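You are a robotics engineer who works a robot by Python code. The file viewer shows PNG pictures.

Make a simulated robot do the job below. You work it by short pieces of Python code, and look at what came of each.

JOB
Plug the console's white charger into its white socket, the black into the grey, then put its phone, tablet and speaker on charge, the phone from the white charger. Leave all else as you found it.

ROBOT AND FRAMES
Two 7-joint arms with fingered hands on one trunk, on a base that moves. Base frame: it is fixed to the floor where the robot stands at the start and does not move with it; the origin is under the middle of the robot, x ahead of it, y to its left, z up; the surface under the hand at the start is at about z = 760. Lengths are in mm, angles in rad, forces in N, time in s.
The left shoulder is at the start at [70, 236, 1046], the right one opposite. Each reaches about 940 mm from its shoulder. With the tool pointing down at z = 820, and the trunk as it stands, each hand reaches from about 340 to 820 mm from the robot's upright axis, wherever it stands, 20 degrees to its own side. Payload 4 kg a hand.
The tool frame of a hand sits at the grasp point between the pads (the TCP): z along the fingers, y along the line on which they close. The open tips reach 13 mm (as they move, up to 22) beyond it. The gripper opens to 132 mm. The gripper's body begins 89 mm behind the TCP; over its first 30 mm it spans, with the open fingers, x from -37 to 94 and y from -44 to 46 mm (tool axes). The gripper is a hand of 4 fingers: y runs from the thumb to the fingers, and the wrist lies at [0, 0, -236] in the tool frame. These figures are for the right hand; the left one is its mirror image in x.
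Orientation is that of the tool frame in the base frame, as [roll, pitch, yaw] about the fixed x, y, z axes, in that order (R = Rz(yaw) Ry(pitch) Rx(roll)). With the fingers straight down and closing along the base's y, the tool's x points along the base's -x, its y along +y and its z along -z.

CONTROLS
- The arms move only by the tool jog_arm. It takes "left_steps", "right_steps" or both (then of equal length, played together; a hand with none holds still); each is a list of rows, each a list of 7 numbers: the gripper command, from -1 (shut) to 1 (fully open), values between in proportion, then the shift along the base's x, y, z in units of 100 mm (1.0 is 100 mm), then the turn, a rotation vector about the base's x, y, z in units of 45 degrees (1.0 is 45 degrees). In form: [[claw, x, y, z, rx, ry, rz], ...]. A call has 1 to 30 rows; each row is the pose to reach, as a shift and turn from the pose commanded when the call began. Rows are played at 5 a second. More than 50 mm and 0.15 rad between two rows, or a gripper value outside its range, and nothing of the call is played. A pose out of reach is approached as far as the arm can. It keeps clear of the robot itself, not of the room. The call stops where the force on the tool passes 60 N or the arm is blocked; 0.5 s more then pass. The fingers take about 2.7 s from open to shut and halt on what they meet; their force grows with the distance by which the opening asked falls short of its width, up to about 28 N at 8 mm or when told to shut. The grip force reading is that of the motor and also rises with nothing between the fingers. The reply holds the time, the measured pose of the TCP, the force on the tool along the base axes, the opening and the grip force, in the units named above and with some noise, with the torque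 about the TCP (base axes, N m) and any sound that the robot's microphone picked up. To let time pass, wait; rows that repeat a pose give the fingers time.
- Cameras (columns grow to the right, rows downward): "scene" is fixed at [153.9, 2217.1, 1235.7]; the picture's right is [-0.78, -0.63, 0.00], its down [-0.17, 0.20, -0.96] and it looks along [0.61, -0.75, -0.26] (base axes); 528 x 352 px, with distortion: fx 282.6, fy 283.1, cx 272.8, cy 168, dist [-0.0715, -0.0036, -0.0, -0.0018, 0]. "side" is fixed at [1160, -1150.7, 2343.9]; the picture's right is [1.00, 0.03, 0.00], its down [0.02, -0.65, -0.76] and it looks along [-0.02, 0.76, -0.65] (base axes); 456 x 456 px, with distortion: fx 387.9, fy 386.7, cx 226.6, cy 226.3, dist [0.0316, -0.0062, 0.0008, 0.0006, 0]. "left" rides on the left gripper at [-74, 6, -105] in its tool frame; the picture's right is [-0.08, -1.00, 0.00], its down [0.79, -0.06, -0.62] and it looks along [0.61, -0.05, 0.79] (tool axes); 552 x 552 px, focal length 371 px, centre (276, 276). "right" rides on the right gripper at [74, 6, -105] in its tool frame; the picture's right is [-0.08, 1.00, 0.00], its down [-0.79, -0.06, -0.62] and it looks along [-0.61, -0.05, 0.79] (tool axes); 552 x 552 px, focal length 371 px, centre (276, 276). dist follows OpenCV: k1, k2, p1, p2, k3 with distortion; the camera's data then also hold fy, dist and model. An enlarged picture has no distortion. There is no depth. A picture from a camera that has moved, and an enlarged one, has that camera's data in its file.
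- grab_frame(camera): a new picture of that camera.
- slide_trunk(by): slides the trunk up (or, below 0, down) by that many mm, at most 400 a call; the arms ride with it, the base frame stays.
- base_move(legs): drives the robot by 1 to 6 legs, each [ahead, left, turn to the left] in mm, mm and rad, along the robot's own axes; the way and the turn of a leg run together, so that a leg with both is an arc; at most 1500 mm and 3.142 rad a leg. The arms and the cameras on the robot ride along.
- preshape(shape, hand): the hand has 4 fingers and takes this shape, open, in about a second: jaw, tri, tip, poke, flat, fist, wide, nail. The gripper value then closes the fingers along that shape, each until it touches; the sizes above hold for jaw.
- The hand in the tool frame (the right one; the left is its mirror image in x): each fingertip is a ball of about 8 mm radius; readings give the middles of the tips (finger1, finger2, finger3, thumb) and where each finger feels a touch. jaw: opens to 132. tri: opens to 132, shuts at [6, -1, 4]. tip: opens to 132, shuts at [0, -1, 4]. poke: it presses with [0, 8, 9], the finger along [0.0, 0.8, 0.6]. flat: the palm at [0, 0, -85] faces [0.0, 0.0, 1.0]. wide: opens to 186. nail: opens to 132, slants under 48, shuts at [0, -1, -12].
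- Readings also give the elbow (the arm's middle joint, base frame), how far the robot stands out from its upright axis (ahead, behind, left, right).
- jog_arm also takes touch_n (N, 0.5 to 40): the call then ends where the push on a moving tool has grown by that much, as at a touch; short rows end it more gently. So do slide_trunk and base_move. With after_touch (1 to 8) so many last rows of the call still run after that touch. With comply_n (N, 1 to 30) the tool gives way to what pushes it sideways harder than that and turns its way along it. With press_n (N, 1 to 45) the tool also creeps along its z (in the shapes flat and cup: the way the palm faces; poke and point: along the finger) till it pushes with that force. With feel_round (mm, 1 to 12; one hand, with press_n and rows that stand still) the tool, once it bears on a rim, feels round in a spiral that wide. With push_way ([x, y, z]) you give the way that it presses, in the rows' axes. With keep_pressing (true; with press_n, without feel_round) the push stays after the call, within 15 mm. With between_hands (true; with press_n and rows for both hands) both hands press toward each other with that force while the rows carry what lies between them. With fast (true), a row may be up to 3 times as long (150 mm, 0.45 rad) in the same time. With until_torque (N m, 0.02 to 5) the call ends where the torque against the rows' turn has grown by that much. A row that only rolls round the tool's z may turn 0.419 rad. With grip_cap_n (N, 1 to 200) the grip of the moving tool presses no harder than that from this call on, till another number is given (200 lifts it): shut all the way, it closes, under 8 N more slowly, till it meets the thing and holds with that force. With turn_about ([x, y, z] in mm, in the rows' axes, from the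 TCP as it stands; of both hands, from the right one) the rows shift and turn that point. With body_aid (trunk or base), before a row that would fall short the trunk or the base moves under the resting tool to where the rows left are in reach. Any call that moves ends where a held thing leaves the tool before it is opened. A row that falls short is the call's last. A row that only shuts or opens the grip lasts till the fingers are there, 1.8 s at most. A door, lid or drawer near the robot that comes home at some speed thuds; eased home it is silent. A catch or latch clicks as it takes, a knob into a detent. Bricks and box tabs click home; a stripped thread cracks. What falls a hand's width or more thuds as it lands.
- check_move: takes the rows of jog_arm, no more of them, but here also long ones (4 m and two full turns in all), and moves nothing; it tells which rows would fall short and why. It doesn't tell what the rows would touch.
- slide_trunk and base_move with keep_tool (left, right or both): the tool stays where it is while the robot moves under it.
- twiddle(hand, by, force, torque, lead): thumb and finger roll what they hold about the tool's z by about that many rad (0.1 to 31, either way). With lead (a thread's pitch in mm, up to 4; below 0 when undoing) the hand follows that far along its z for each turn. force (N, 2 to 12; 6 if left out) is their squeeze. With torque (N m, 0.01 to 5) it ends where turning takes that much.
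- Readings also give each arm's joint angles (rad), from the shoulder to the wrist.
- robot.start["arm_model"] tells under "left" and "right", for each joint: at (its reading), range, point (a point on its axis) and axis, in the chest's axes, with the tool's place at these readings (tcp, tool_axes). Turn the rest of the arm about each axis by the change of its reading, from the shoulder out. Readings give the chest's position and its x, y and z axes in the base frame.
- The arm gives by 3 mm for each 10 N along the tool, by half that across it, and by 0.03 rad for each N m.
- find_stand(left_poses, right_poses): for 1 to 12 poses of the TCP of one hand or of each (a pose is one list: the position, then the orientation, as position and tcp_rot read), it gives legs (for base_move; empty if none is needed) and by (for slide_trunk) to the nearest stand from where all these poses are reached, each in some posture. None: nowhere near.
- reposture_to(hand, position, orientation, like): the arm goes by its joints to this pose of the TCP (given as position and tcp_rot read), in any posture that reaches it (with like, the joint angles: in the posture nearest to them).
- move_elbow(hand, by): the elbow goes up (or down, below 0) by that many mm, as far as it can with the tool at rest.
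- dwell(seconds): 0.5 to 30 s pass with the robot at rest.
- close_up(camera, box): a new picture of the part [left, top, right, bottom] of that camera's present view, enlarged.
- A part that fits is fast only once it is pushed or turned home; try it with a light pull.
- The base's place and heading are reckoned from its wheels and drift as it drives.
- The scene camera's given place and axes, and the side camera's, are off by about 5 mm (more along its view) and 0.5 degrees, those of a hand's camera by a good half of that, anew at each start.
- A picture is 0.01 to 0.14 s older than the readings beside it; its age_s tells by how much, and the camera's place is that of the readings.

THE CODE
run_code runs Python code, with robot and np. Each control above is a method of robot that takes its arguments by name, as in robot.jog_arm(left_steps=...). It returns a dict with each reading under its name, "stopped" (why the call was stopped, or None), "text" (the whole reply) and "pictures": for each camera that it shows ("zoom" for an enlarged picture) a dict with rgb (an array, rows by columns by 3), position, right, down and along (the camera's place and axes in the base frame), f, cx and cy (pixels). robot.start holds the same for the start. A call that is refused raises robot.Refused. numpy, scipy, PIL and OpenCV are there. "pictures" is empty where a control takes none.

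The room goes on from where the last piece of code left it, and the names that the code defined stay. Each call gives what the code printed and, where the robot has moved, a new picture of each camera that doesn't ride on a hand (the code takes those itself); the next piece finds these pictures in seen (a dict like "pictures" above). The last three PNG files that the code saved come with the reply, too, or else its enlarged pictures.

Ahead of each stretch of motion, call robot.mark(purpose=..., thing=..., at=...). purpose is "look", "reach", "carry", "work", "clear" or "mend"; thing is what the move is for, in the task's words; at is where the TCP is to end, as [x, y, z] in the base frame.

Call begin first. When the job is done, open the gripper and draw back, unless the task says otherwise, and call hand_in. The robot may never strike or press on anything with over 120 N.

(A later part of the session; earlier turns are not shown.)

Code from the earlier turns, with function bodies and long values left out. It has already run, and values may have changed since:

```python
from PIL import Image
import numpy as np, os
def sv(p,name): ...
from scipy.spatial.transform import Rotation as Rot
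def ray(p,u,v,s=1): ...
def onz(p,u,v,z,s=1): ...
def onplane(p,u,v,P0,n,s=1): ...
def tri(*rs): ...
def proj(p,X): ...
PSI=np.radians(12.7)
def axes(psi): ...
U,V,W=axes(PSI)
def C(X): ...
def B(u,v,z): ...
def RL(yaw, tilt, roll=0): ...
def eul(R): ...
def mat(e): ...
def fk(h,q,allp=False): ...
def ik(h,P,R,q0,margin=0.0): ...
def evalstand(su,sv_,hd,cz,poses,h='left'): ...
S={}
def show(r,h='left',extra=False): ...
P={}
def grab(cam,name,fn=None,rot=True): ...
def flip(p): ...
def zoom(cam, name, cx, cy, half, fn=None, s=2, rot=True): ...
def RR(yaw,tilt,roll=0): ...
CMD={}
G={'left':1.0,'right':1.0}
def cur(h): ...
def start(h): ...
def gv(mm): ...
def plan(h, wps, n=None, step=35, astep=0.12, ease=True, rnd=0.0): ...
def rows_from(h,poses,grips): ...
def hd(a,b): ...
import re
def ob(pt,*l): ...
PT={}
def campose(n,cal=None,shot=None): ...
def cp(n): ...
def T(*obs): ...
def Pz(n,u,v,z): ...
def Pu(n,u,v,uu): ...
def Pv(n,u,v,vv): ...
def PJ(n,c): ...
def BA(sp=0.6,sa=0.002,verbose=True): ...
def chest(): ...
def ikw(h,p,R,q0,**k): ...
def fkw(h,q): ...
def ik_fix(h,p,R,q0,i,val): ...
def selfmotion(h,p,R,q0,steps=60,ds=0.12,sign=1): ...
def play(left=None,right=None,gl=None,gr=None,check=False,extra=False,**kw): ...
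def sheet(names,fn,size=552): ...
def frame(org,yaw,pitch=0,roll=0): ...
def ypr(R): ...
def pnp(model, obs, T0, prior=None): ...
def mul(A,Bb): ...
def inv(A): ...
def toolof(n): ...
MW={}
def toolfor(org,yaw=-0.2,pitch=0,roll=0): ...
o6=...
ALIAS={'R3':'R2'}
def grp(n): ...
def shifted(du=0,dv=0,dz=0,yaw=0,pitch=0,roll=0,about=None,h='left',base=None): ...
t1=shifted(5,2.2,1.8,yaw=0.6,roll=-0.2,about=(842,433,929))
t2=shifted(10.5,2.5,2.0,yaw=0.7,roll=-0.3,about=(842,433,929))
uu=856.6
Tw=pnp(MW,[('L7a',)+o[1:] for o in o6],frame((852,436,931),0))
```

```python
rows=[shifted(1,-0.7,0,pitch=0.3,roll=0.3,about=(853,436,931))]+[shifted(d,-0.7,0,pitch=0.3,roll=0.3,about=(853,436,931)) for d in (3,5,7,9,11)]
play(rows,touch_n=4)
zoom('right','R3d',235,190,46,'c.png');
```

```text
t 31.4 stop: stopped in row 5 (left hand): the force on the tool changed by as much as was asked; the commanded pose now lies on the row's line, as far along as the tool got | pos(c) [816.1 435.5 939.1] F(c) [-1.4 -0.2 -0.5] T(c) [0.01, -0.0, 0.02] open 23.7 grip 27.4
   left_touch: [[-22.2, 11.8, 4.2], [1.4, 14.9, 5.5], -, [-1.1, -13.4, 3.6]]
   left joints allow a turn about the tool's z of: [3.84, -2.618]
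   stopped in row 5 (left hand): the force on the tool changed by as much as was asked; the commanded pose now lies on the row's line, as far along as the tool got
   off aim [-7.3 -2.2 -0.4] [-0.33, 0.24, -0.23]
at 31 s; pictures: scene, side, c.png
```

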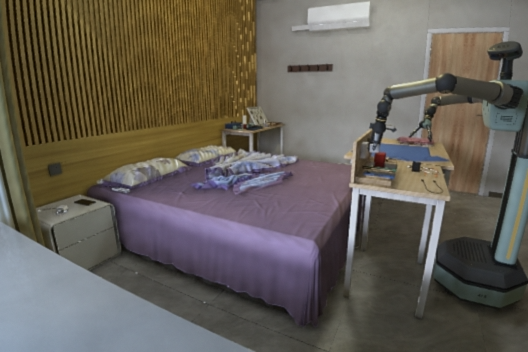

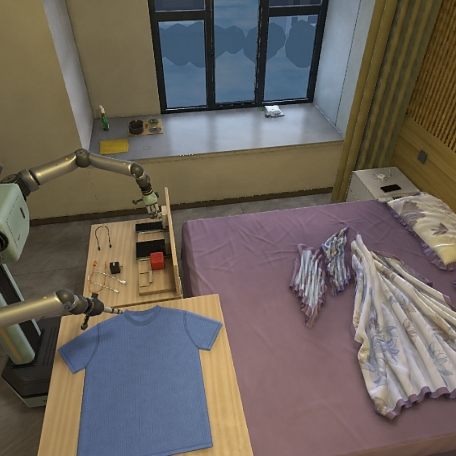

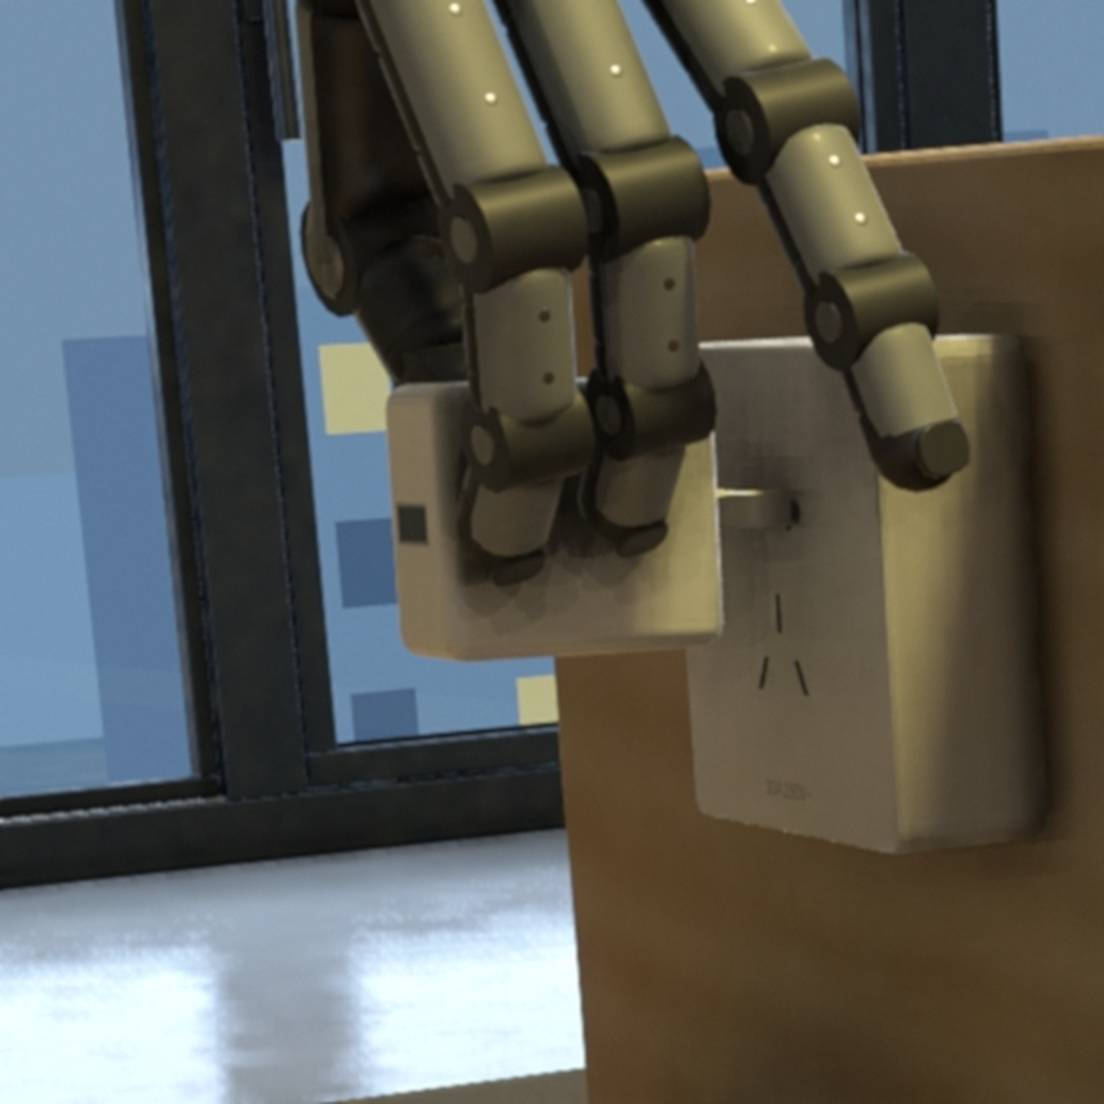

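```python
grab('left','L8'); zoom('left','L8a',276,245,160,'b.png')
Image.fromarray(P['R3d']['rgb'][440:580,700:840]).resize((840,840),Image.BICUBIC).point(lambda x:min(255,x*1.8)).save('c.png')
print(C(toolof('L7a')[0]),C(toolof('L8a')[0]),C(toolof('L6a')[0]))
Tw=pnp(MW,[('L8a',)+o[1:] for o in o6],frame((852,436,931),0))
```

```text
[812.7 437.5 938.9] [816.2 435.7 939.3] [801.4 434.8 937.2]
pnp rms 1.88 pos [857.1 434.7 932.3] ypr [np.float64(-0.03), np.float64(-0.04), np.float64(-0.19)] sd [0.17, 0.47, 0.46] [0.46, 0.45, 0.4]
at 31 s; pictures: b.png, c.png
```

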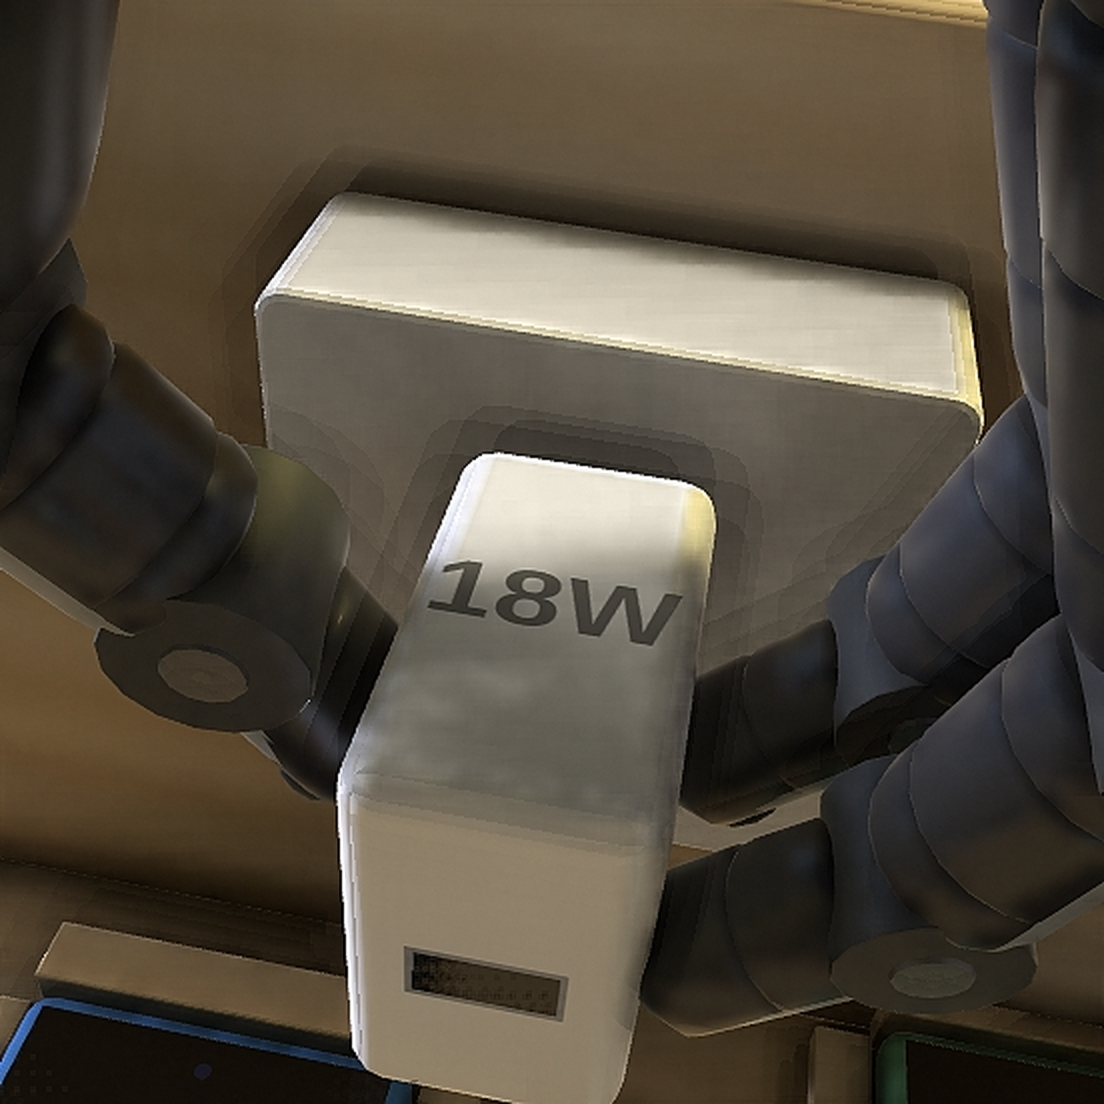

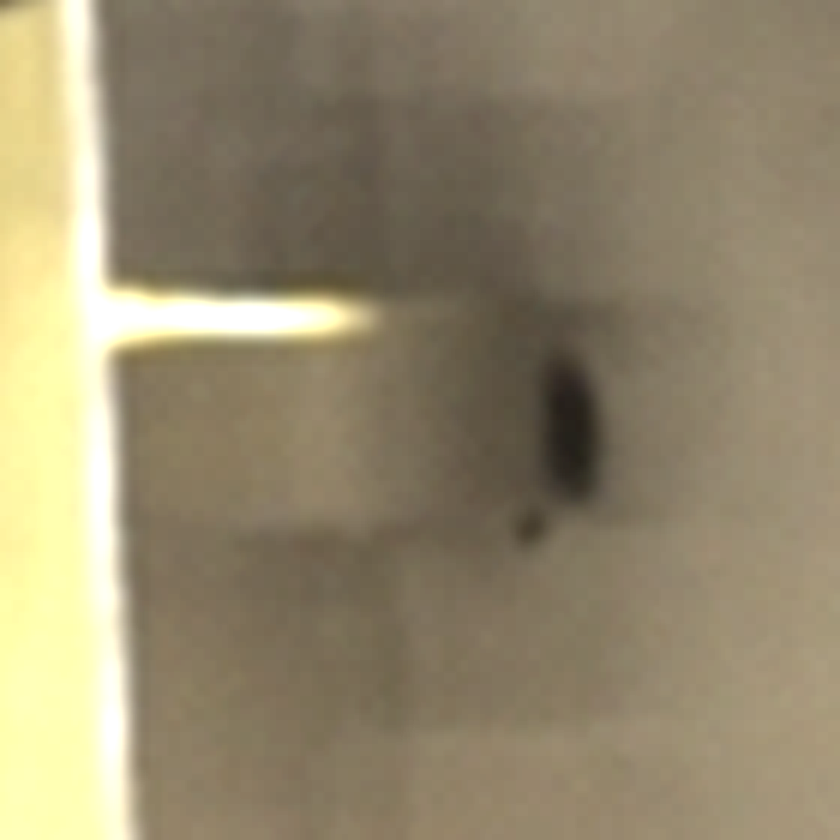

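```python
def rel(rows,h='left',g=None,extra=False,**kw):
    # rows: (du,dv,dz) relative to the commanded pose
    gs=[G[h]]*len(rows) if g is None else ([g]*len(rows) if np.isscalar(g) else list(g))
    st=[[float(gg)]+(B(*r[:3])/100).tolist()+((B(*r[3:6])/45).tolist() if len(r)>3 else [0,0,0]) for r,gg in zip(rows,gs)]
    r=robot.jog_arm(**{h+'_steps':st},**kw); G[h]=gs[-1]; CMD.pop(h,None); show(r,h,extra); return r
UF=axes(PSI+np.radians(-0.2))[0]
rel([(0,0.8,-0.7)])
rel([(0,0,0)]*4,press_n=24,feel_round=2,push_way=UF.tolist())
zoom('right','R3e',235,190,46,'c.png'); grab('left','L9'); zoom('left','L9a',276,245,160,'b.png');
```

```text
t 31.7 stop: None | pos(c) [817.3 437.5 939.2] F(c) [-1.7 -0.4 -1.6] T(c) [0.02, 0.03, -0.03] open 23.7 grip 28.1
   left_touch: [[-21.8, 12.2, 4.3], [0.4, 14.8, 4.9], -, [0.3, -12.5, 2.7]]
   left joints allow a turn about the tool's z of: [3.84, -2.618]
t 39.8 stop: stopped in row 4 (left hand): it sank and bears again, or is held from two sides; the commanded pose is now the measured one | pos(c) [830.2 436.6 939.3] F(c) [-9.9  0.1  1. ] T(c) [-0.0, -0.02, 0.02] open 23.2 grip 28.6
   left_mean force: [-8.94, -2.22, -0.43]
   left_touch: [[-21.7, 11.4, 4.6], [0.9, 15.0, 5.3], -, [-1.4, -12.8, 2.8]]
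   right_mean force: [-0.01, 0.09, 0.0]
   left joints allow a turn about the tool's z of: [3.84, -2.793]
   the left tool went since the first touch: [7.8, 1.9, -0.1]
   stopped in row 4 (left hand): it sank and bears again, or is held from two sides; the commanded pose is now the measured one
at 40 s; pictures: scene, side, c.png, b.png
```

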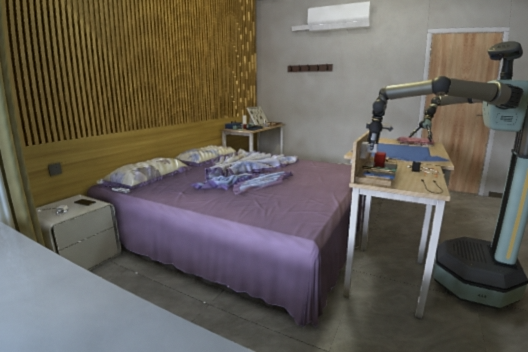

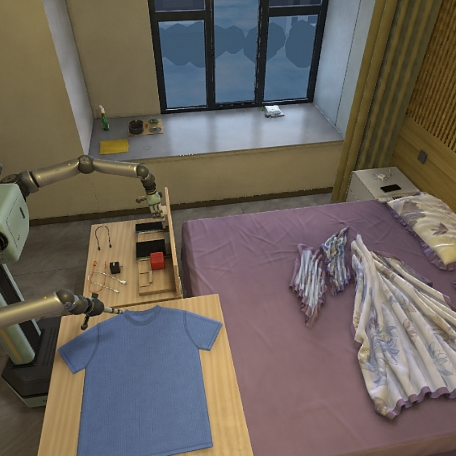

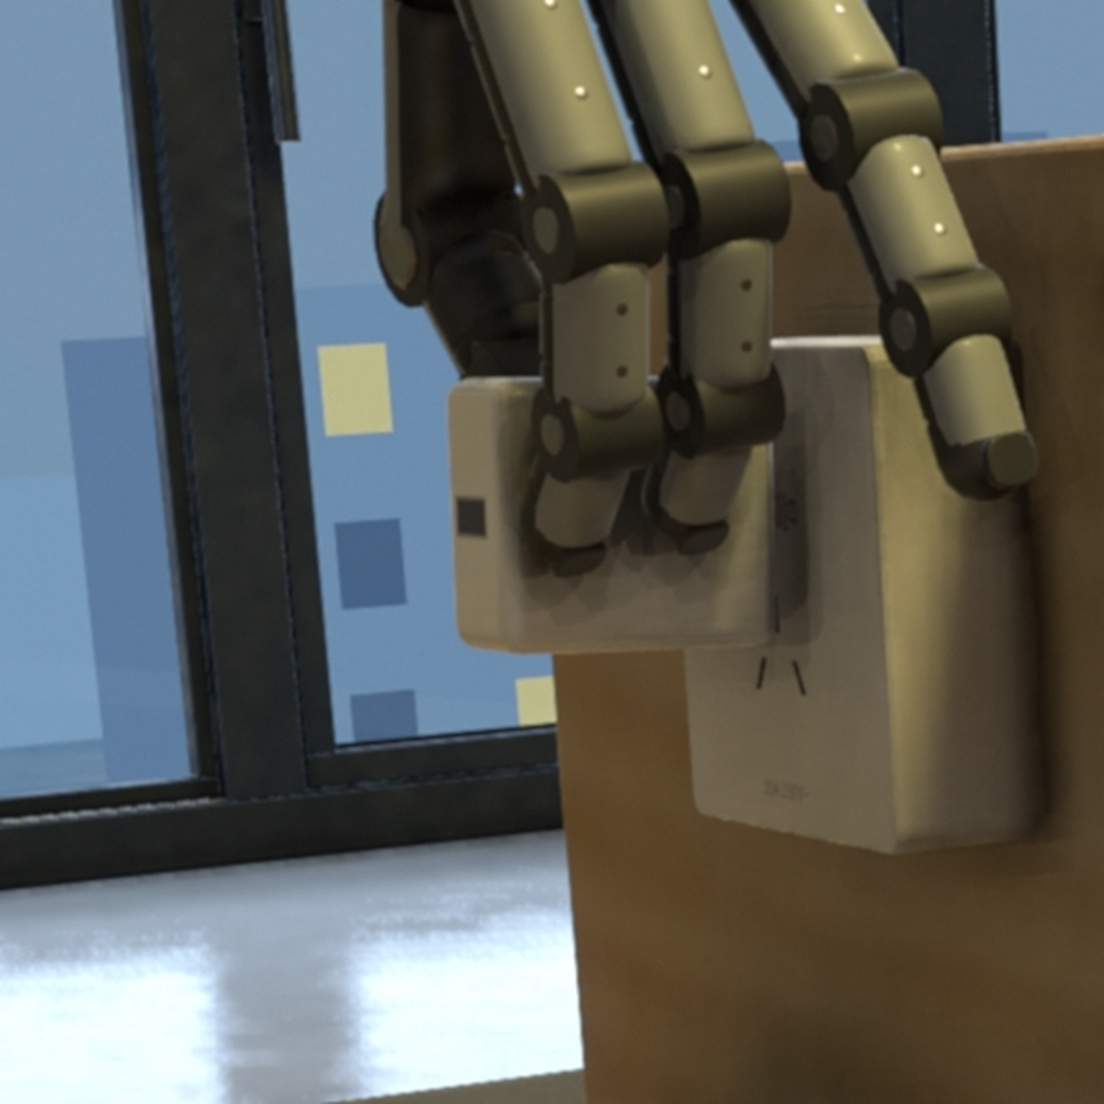

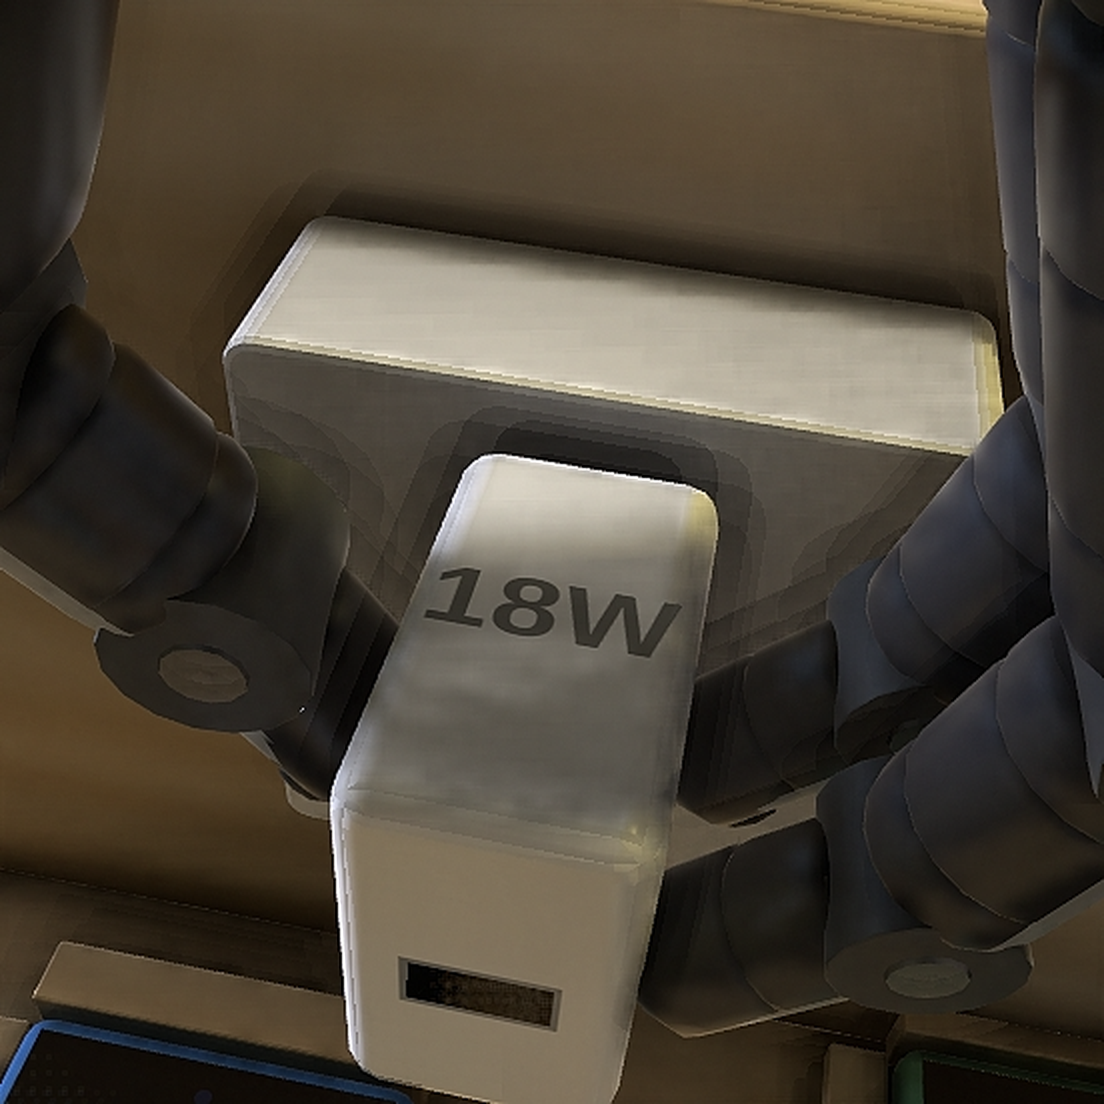

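```python
o9=[('L9a',k,*uv) for k,uv in {'1BL':(422,618),'1BR':(479,628),'1TR':(480,568),'WTR':(682,604),'WTL':(569,585),'WBR':(657,658),'TL':(398,956),'TR':(562,991),'BR':(557,1031),'BL':(400,997)}.items()]
Tw=pnp(MW,o9,frame((867,436,931),0))
print('top edge',Pu('L9a',260,344,uu),Pu('L9a',960,453,uu), Pu('L9a',225,370,uu))
print('port side',[Pv(n,*uv,435.5) for n,uv in (('R3d',(411,524)),('R3e',(470,517)))], 'front edge',[Pv(n,*uv,424) for n,uv in (('R3d',(721,600)),('R3e',(775,600)))])
print(ypr(cur('left')[1]))
```

```text
pnp rms 1.7 pos [868.8 435.7 932. ] ypr [np.float64(-0.4), np.float64(-0.27), np.float64(0.85)] sd [0.16, 0.46, 0.48] [0.46, 0.44, 0.39]
top edge [856.6 473.1 959.5] [856.6 398.1 959.4] [856.6 477.5 955.4]
port side [array([788.2, 435.5, 932.9]), array([799.2, 435.5, 933.5])] front edge [array([840.1, 424. , 916.6]), array([850.8, 424. , 915.9])]
[np.float64(6.15), np.float64(5.61), np.float64(177.16)]
at 40 s; pictures: none, as the robot has not moved
```

```python
rel([(0,0,0)]*7,press_n=32,push_way=UF.tolist())
zoom('right','R3f',235,190,46,'c.png'); grab('left','L10'); zoom('left','L10a',276,245,160,'b.png');
print(ypr(cur('left')[1]))
```

```text
t 41.4 stop: None | pos(c) [834.8 437.5 936.6] F(c) [-29.4  -0.   -1.5] T(c) [0.01, -0.01, 0.14] open 23.0 grip 27.4
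   left_mean force: [-22.95, -5.78, 1.17]
   left_touch: [[-22.6, 12.1, 4.7], [2.1, 14.8, 5.1], -, [-0.4, -12.3, 3.0]]
   right_mean force: [-0.14, 0.03, -0.12]
   left joints allow a turn about the tool's z of: [3.84, -2.618]
   heard: snap
[np.float64(6.38), np.float64(5.1), np.float64(177.16)]
at 41 s; pictures: scene, side, c.png, b.png
```

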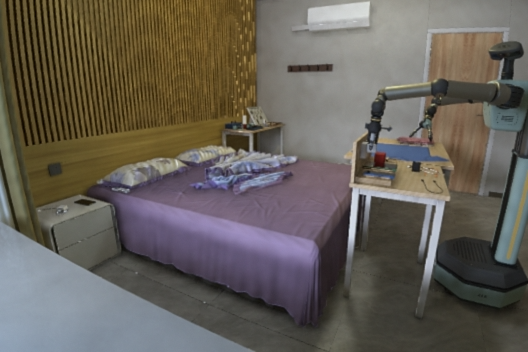

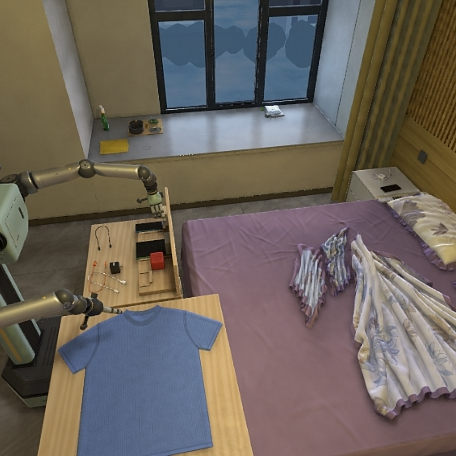

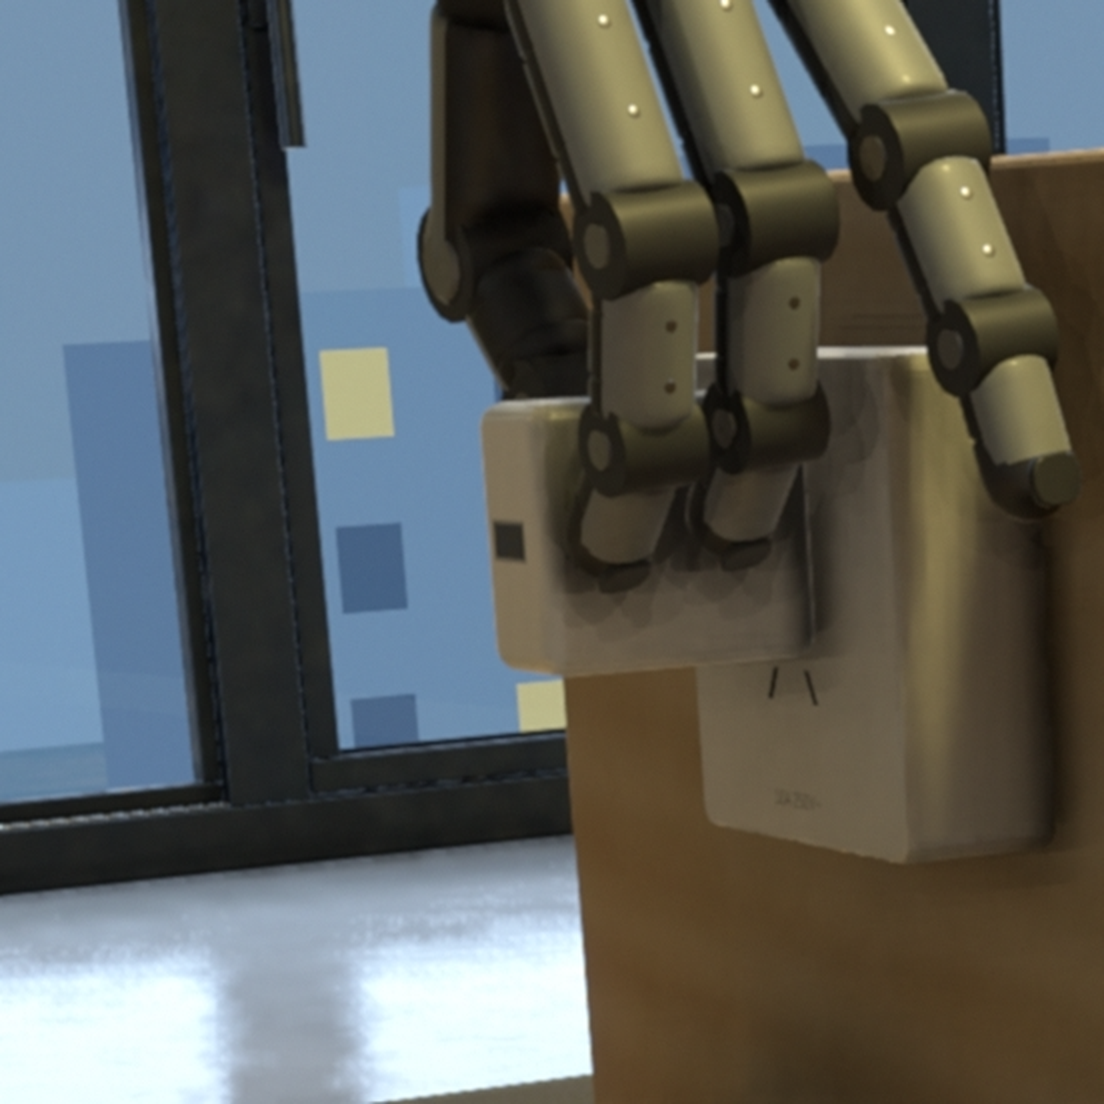

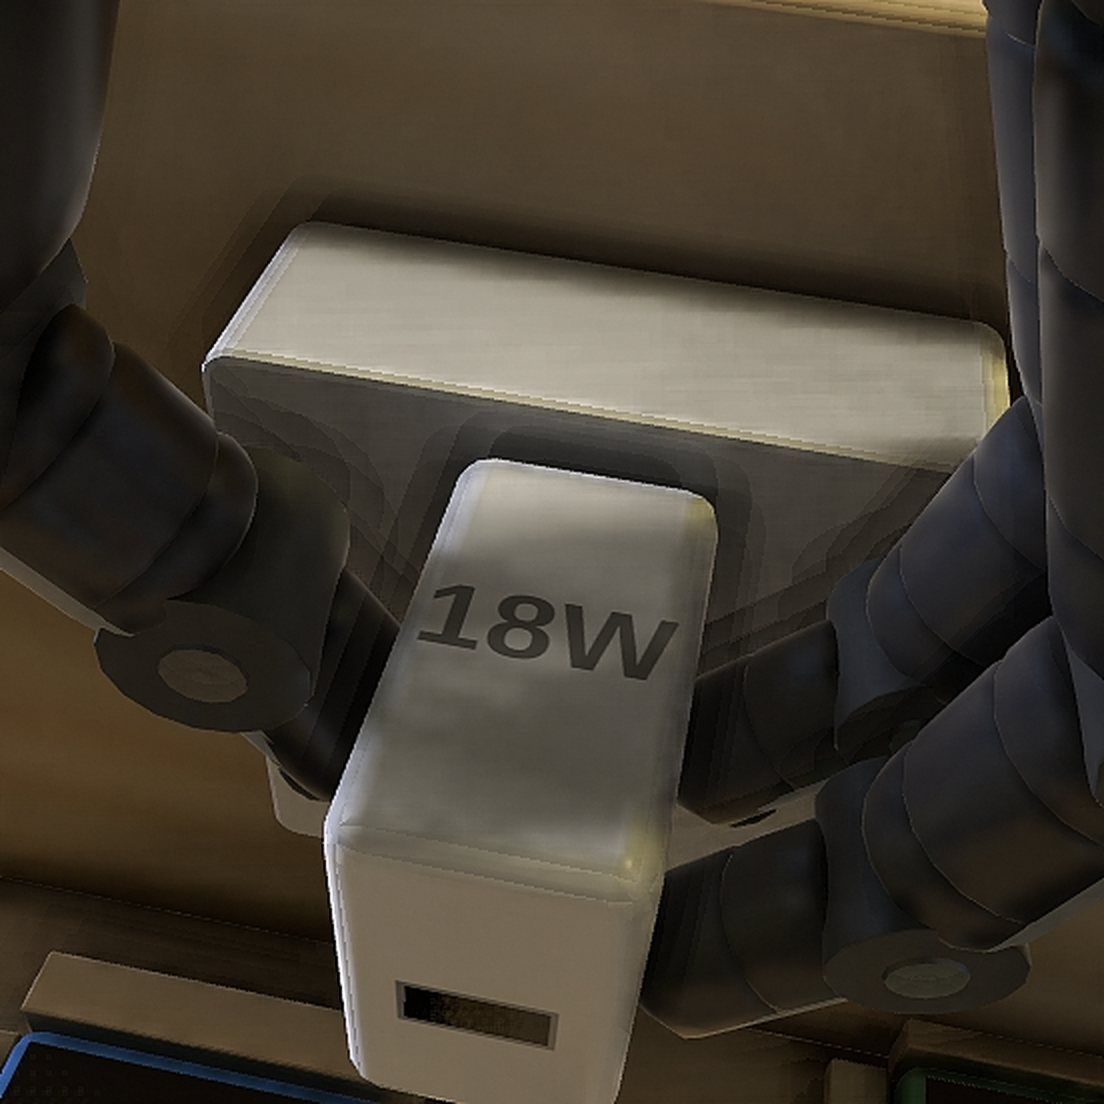

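```python
print('black heading',hd(Pz('L4d',741,601,809),Pz('L4d',964,626,809)),hd(Pz('L4d',487,871,782),Pz('L4d',762,904,782)),hd(Pz('R1d',308,610,819),Pz('R1d',325,165,819)),hd(Pz('R1d',737,590,819),Pz('R1d',728,140,819)))
print('pins',Pv('R2a',1053,562,180),Pv('R2a',1057,601,180),Pv('R2a',1031,538,192.8),PT['blabel0'],PT['bportC0'],PT['bportA0'])
robot.mark(purpose='clear',thing='white charger',at=B(770,436,950).tolist())
rel([(-3,0,0),(-5,0,0),(-5,0,0)],g=[-1,gv(40),gv(56)])
grab('left','L11'); zoom('left','L11a',276,245,160,'a.png')
robot.mark(purpose='reach',thing='black charger',at=B(574,186,806).tolist())
p0,R0_=start('left')
pl=plan('left',[(p0+B(-75,0,12),RL(3,8)),(B(640,290,935),RL(0,10)),(B(566,186,900),RL(0,10))],rnd=1.2)
play(pl,extra=True)
grab('left','L12','b.png'); zoom('right','R3g',235,190,46,'c.png');
```

```text
black heading (-90.23, 10.8) (-90.36, 14.6) (-0.47, 43.9) (-1.03, 44.7)
pins [612.1 180.  795.2] [612. 180. 789.] [612.2 192.8 795. ] [571.5 186.7 823.2] [544.7 186.6 807.7] [544.7 186.6 780. ]
t 43.7 stop: None | pos(c) [839.6 438.9 937.8] F(c) [ 0.4 -0.6 -0.2] T(c) [-0.01, -0.01, -0.02] open 55.0 grip 0.1
   left joints allow a turn about the tool's z of: [3.84, -2.793]
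t 47.4 stop: None | pos(c) [565.9 184.1 899.1] F(c) [ 0.9 -0.2 -0.1] T(c) [-0.01, -0.02, -0.02] open 54.9 grip 0.1
   left_tcp_rot: [3.141, -0.175, 0.222]
   left_fingertips: [[-22.9, 36.3, 5.4], [0.2, 36.0, 4.5], [23.1, 100.5, -10.5], [0.2, -36.4, 3.5]]
   left_joint angles: [1.777, 0.358, -1.937, 2.005, -1.241, -0.124, 1.669]
   left_elbow: [392.6, 552.3, 1301.7]
   left joints allow a turn about the tool's z of: [4.887, -1.396]
   off aim [-0.1 -1.9 -0.9] [-0.03, -0.03, 0.01]
at 47 s; pictures: scene, side, a.png, b.png, c.png
```

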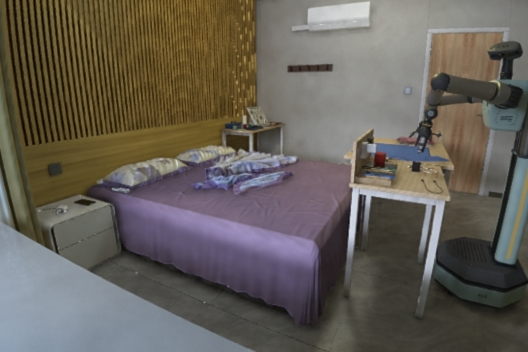

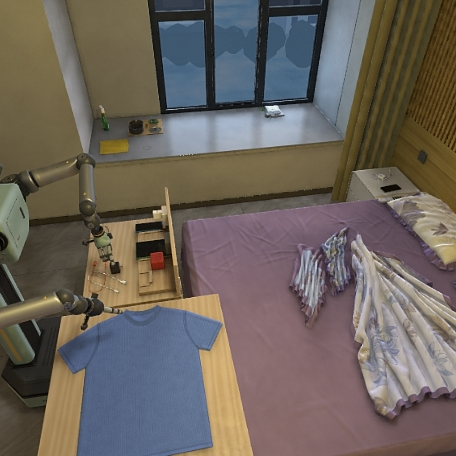

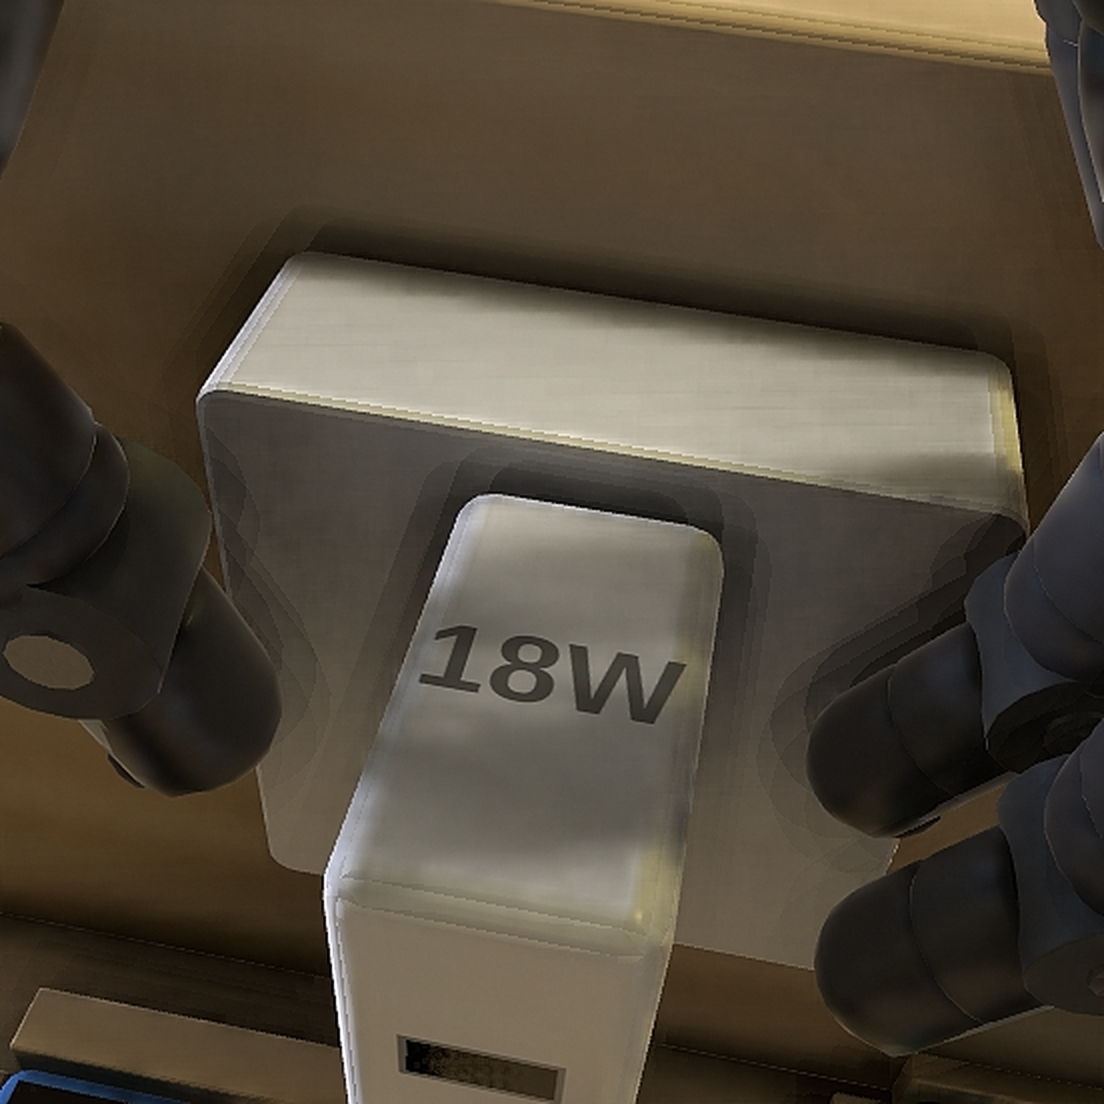

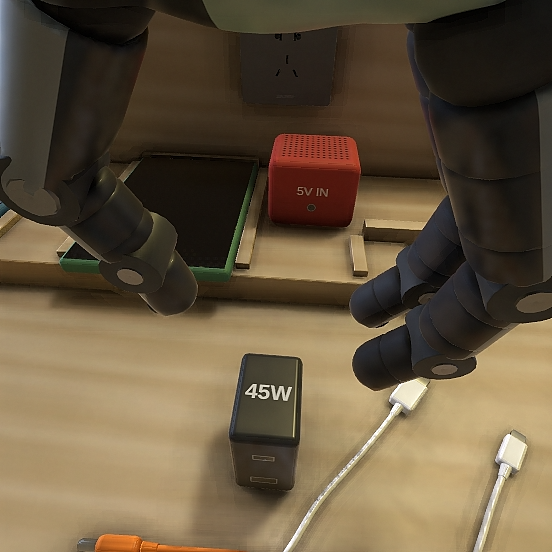

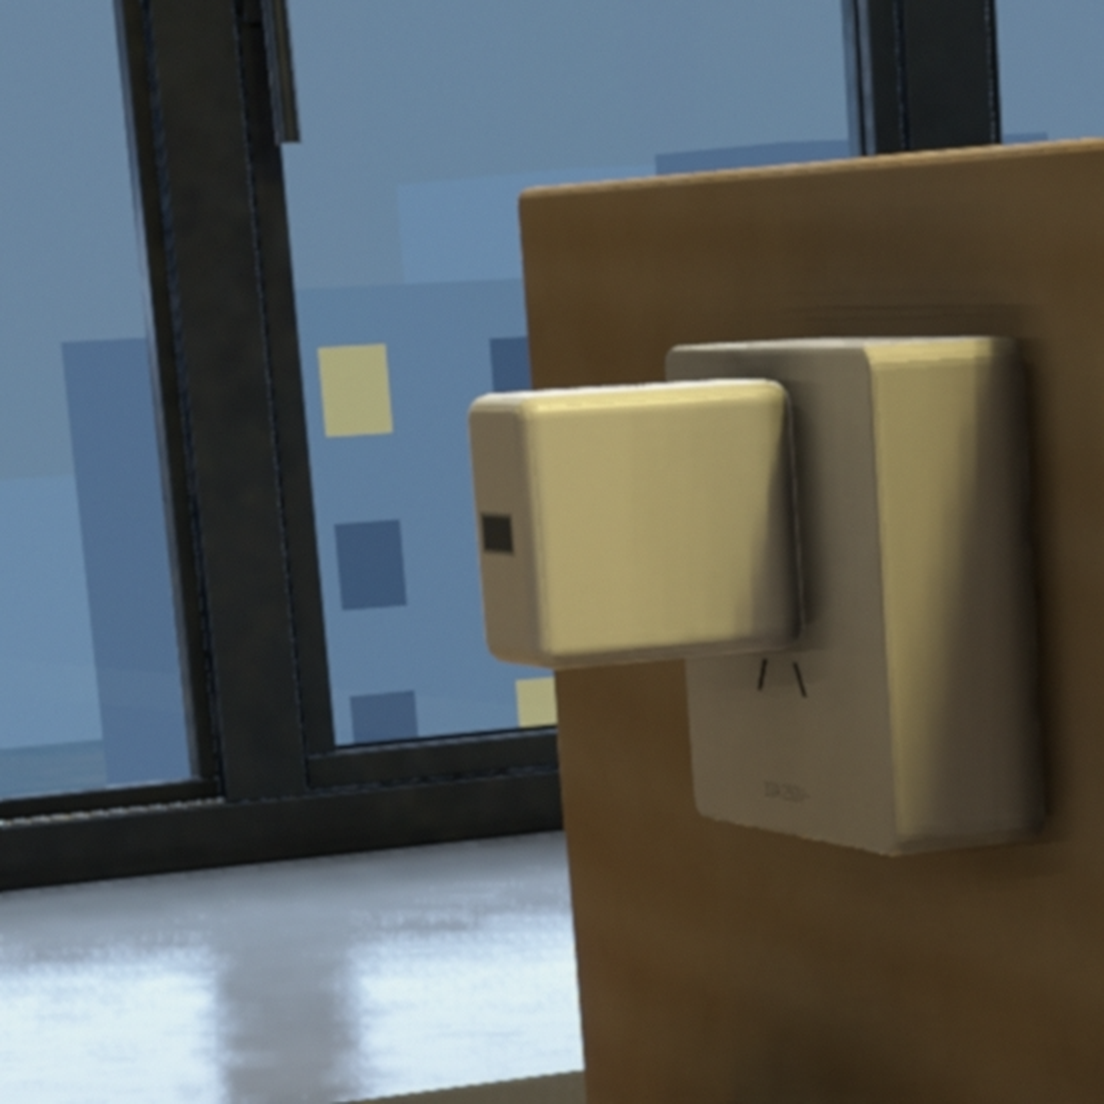

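```python
o11=[('L11a',k,*uv) for k,uv in {'1BL':(418,682),'1BR':(478,693),'1TR':(479,626),'WTR':(687,663),'WTL':(569,644),'WBR':(659,725),'TL':(397,1035),'TR':(565,1068),'BL':(399,1073)}.items()]
TWS=pnp(MW,o11,frame((872,436,931),0)); print('port',C(TWS[0]+TWS[1]@np.array([-68.9,0,1.2])),Pv('R3g',497,534,435.5))
zoom('left','L12a',267,421,78,'a.png'); zoom('left','L12b',288,66,50,'b.png'); zoom('left','L12c',325,208,78,'c.png'); zoom('left','L12d',465,430,85);
```

```text
pnp rms 1.36 pos [872.7 436.3 931.2] ypr [np.float64(0.11), np.float64(0.68), np.float64(0.79)] sd [0.14, 0.5, 0.5] [0.52, 0.43, 0.41]
port [803.8 436.1 931.6] [806.  435.5 928.6]
at 47 s; pictures: a.png, b.png, c.png
```

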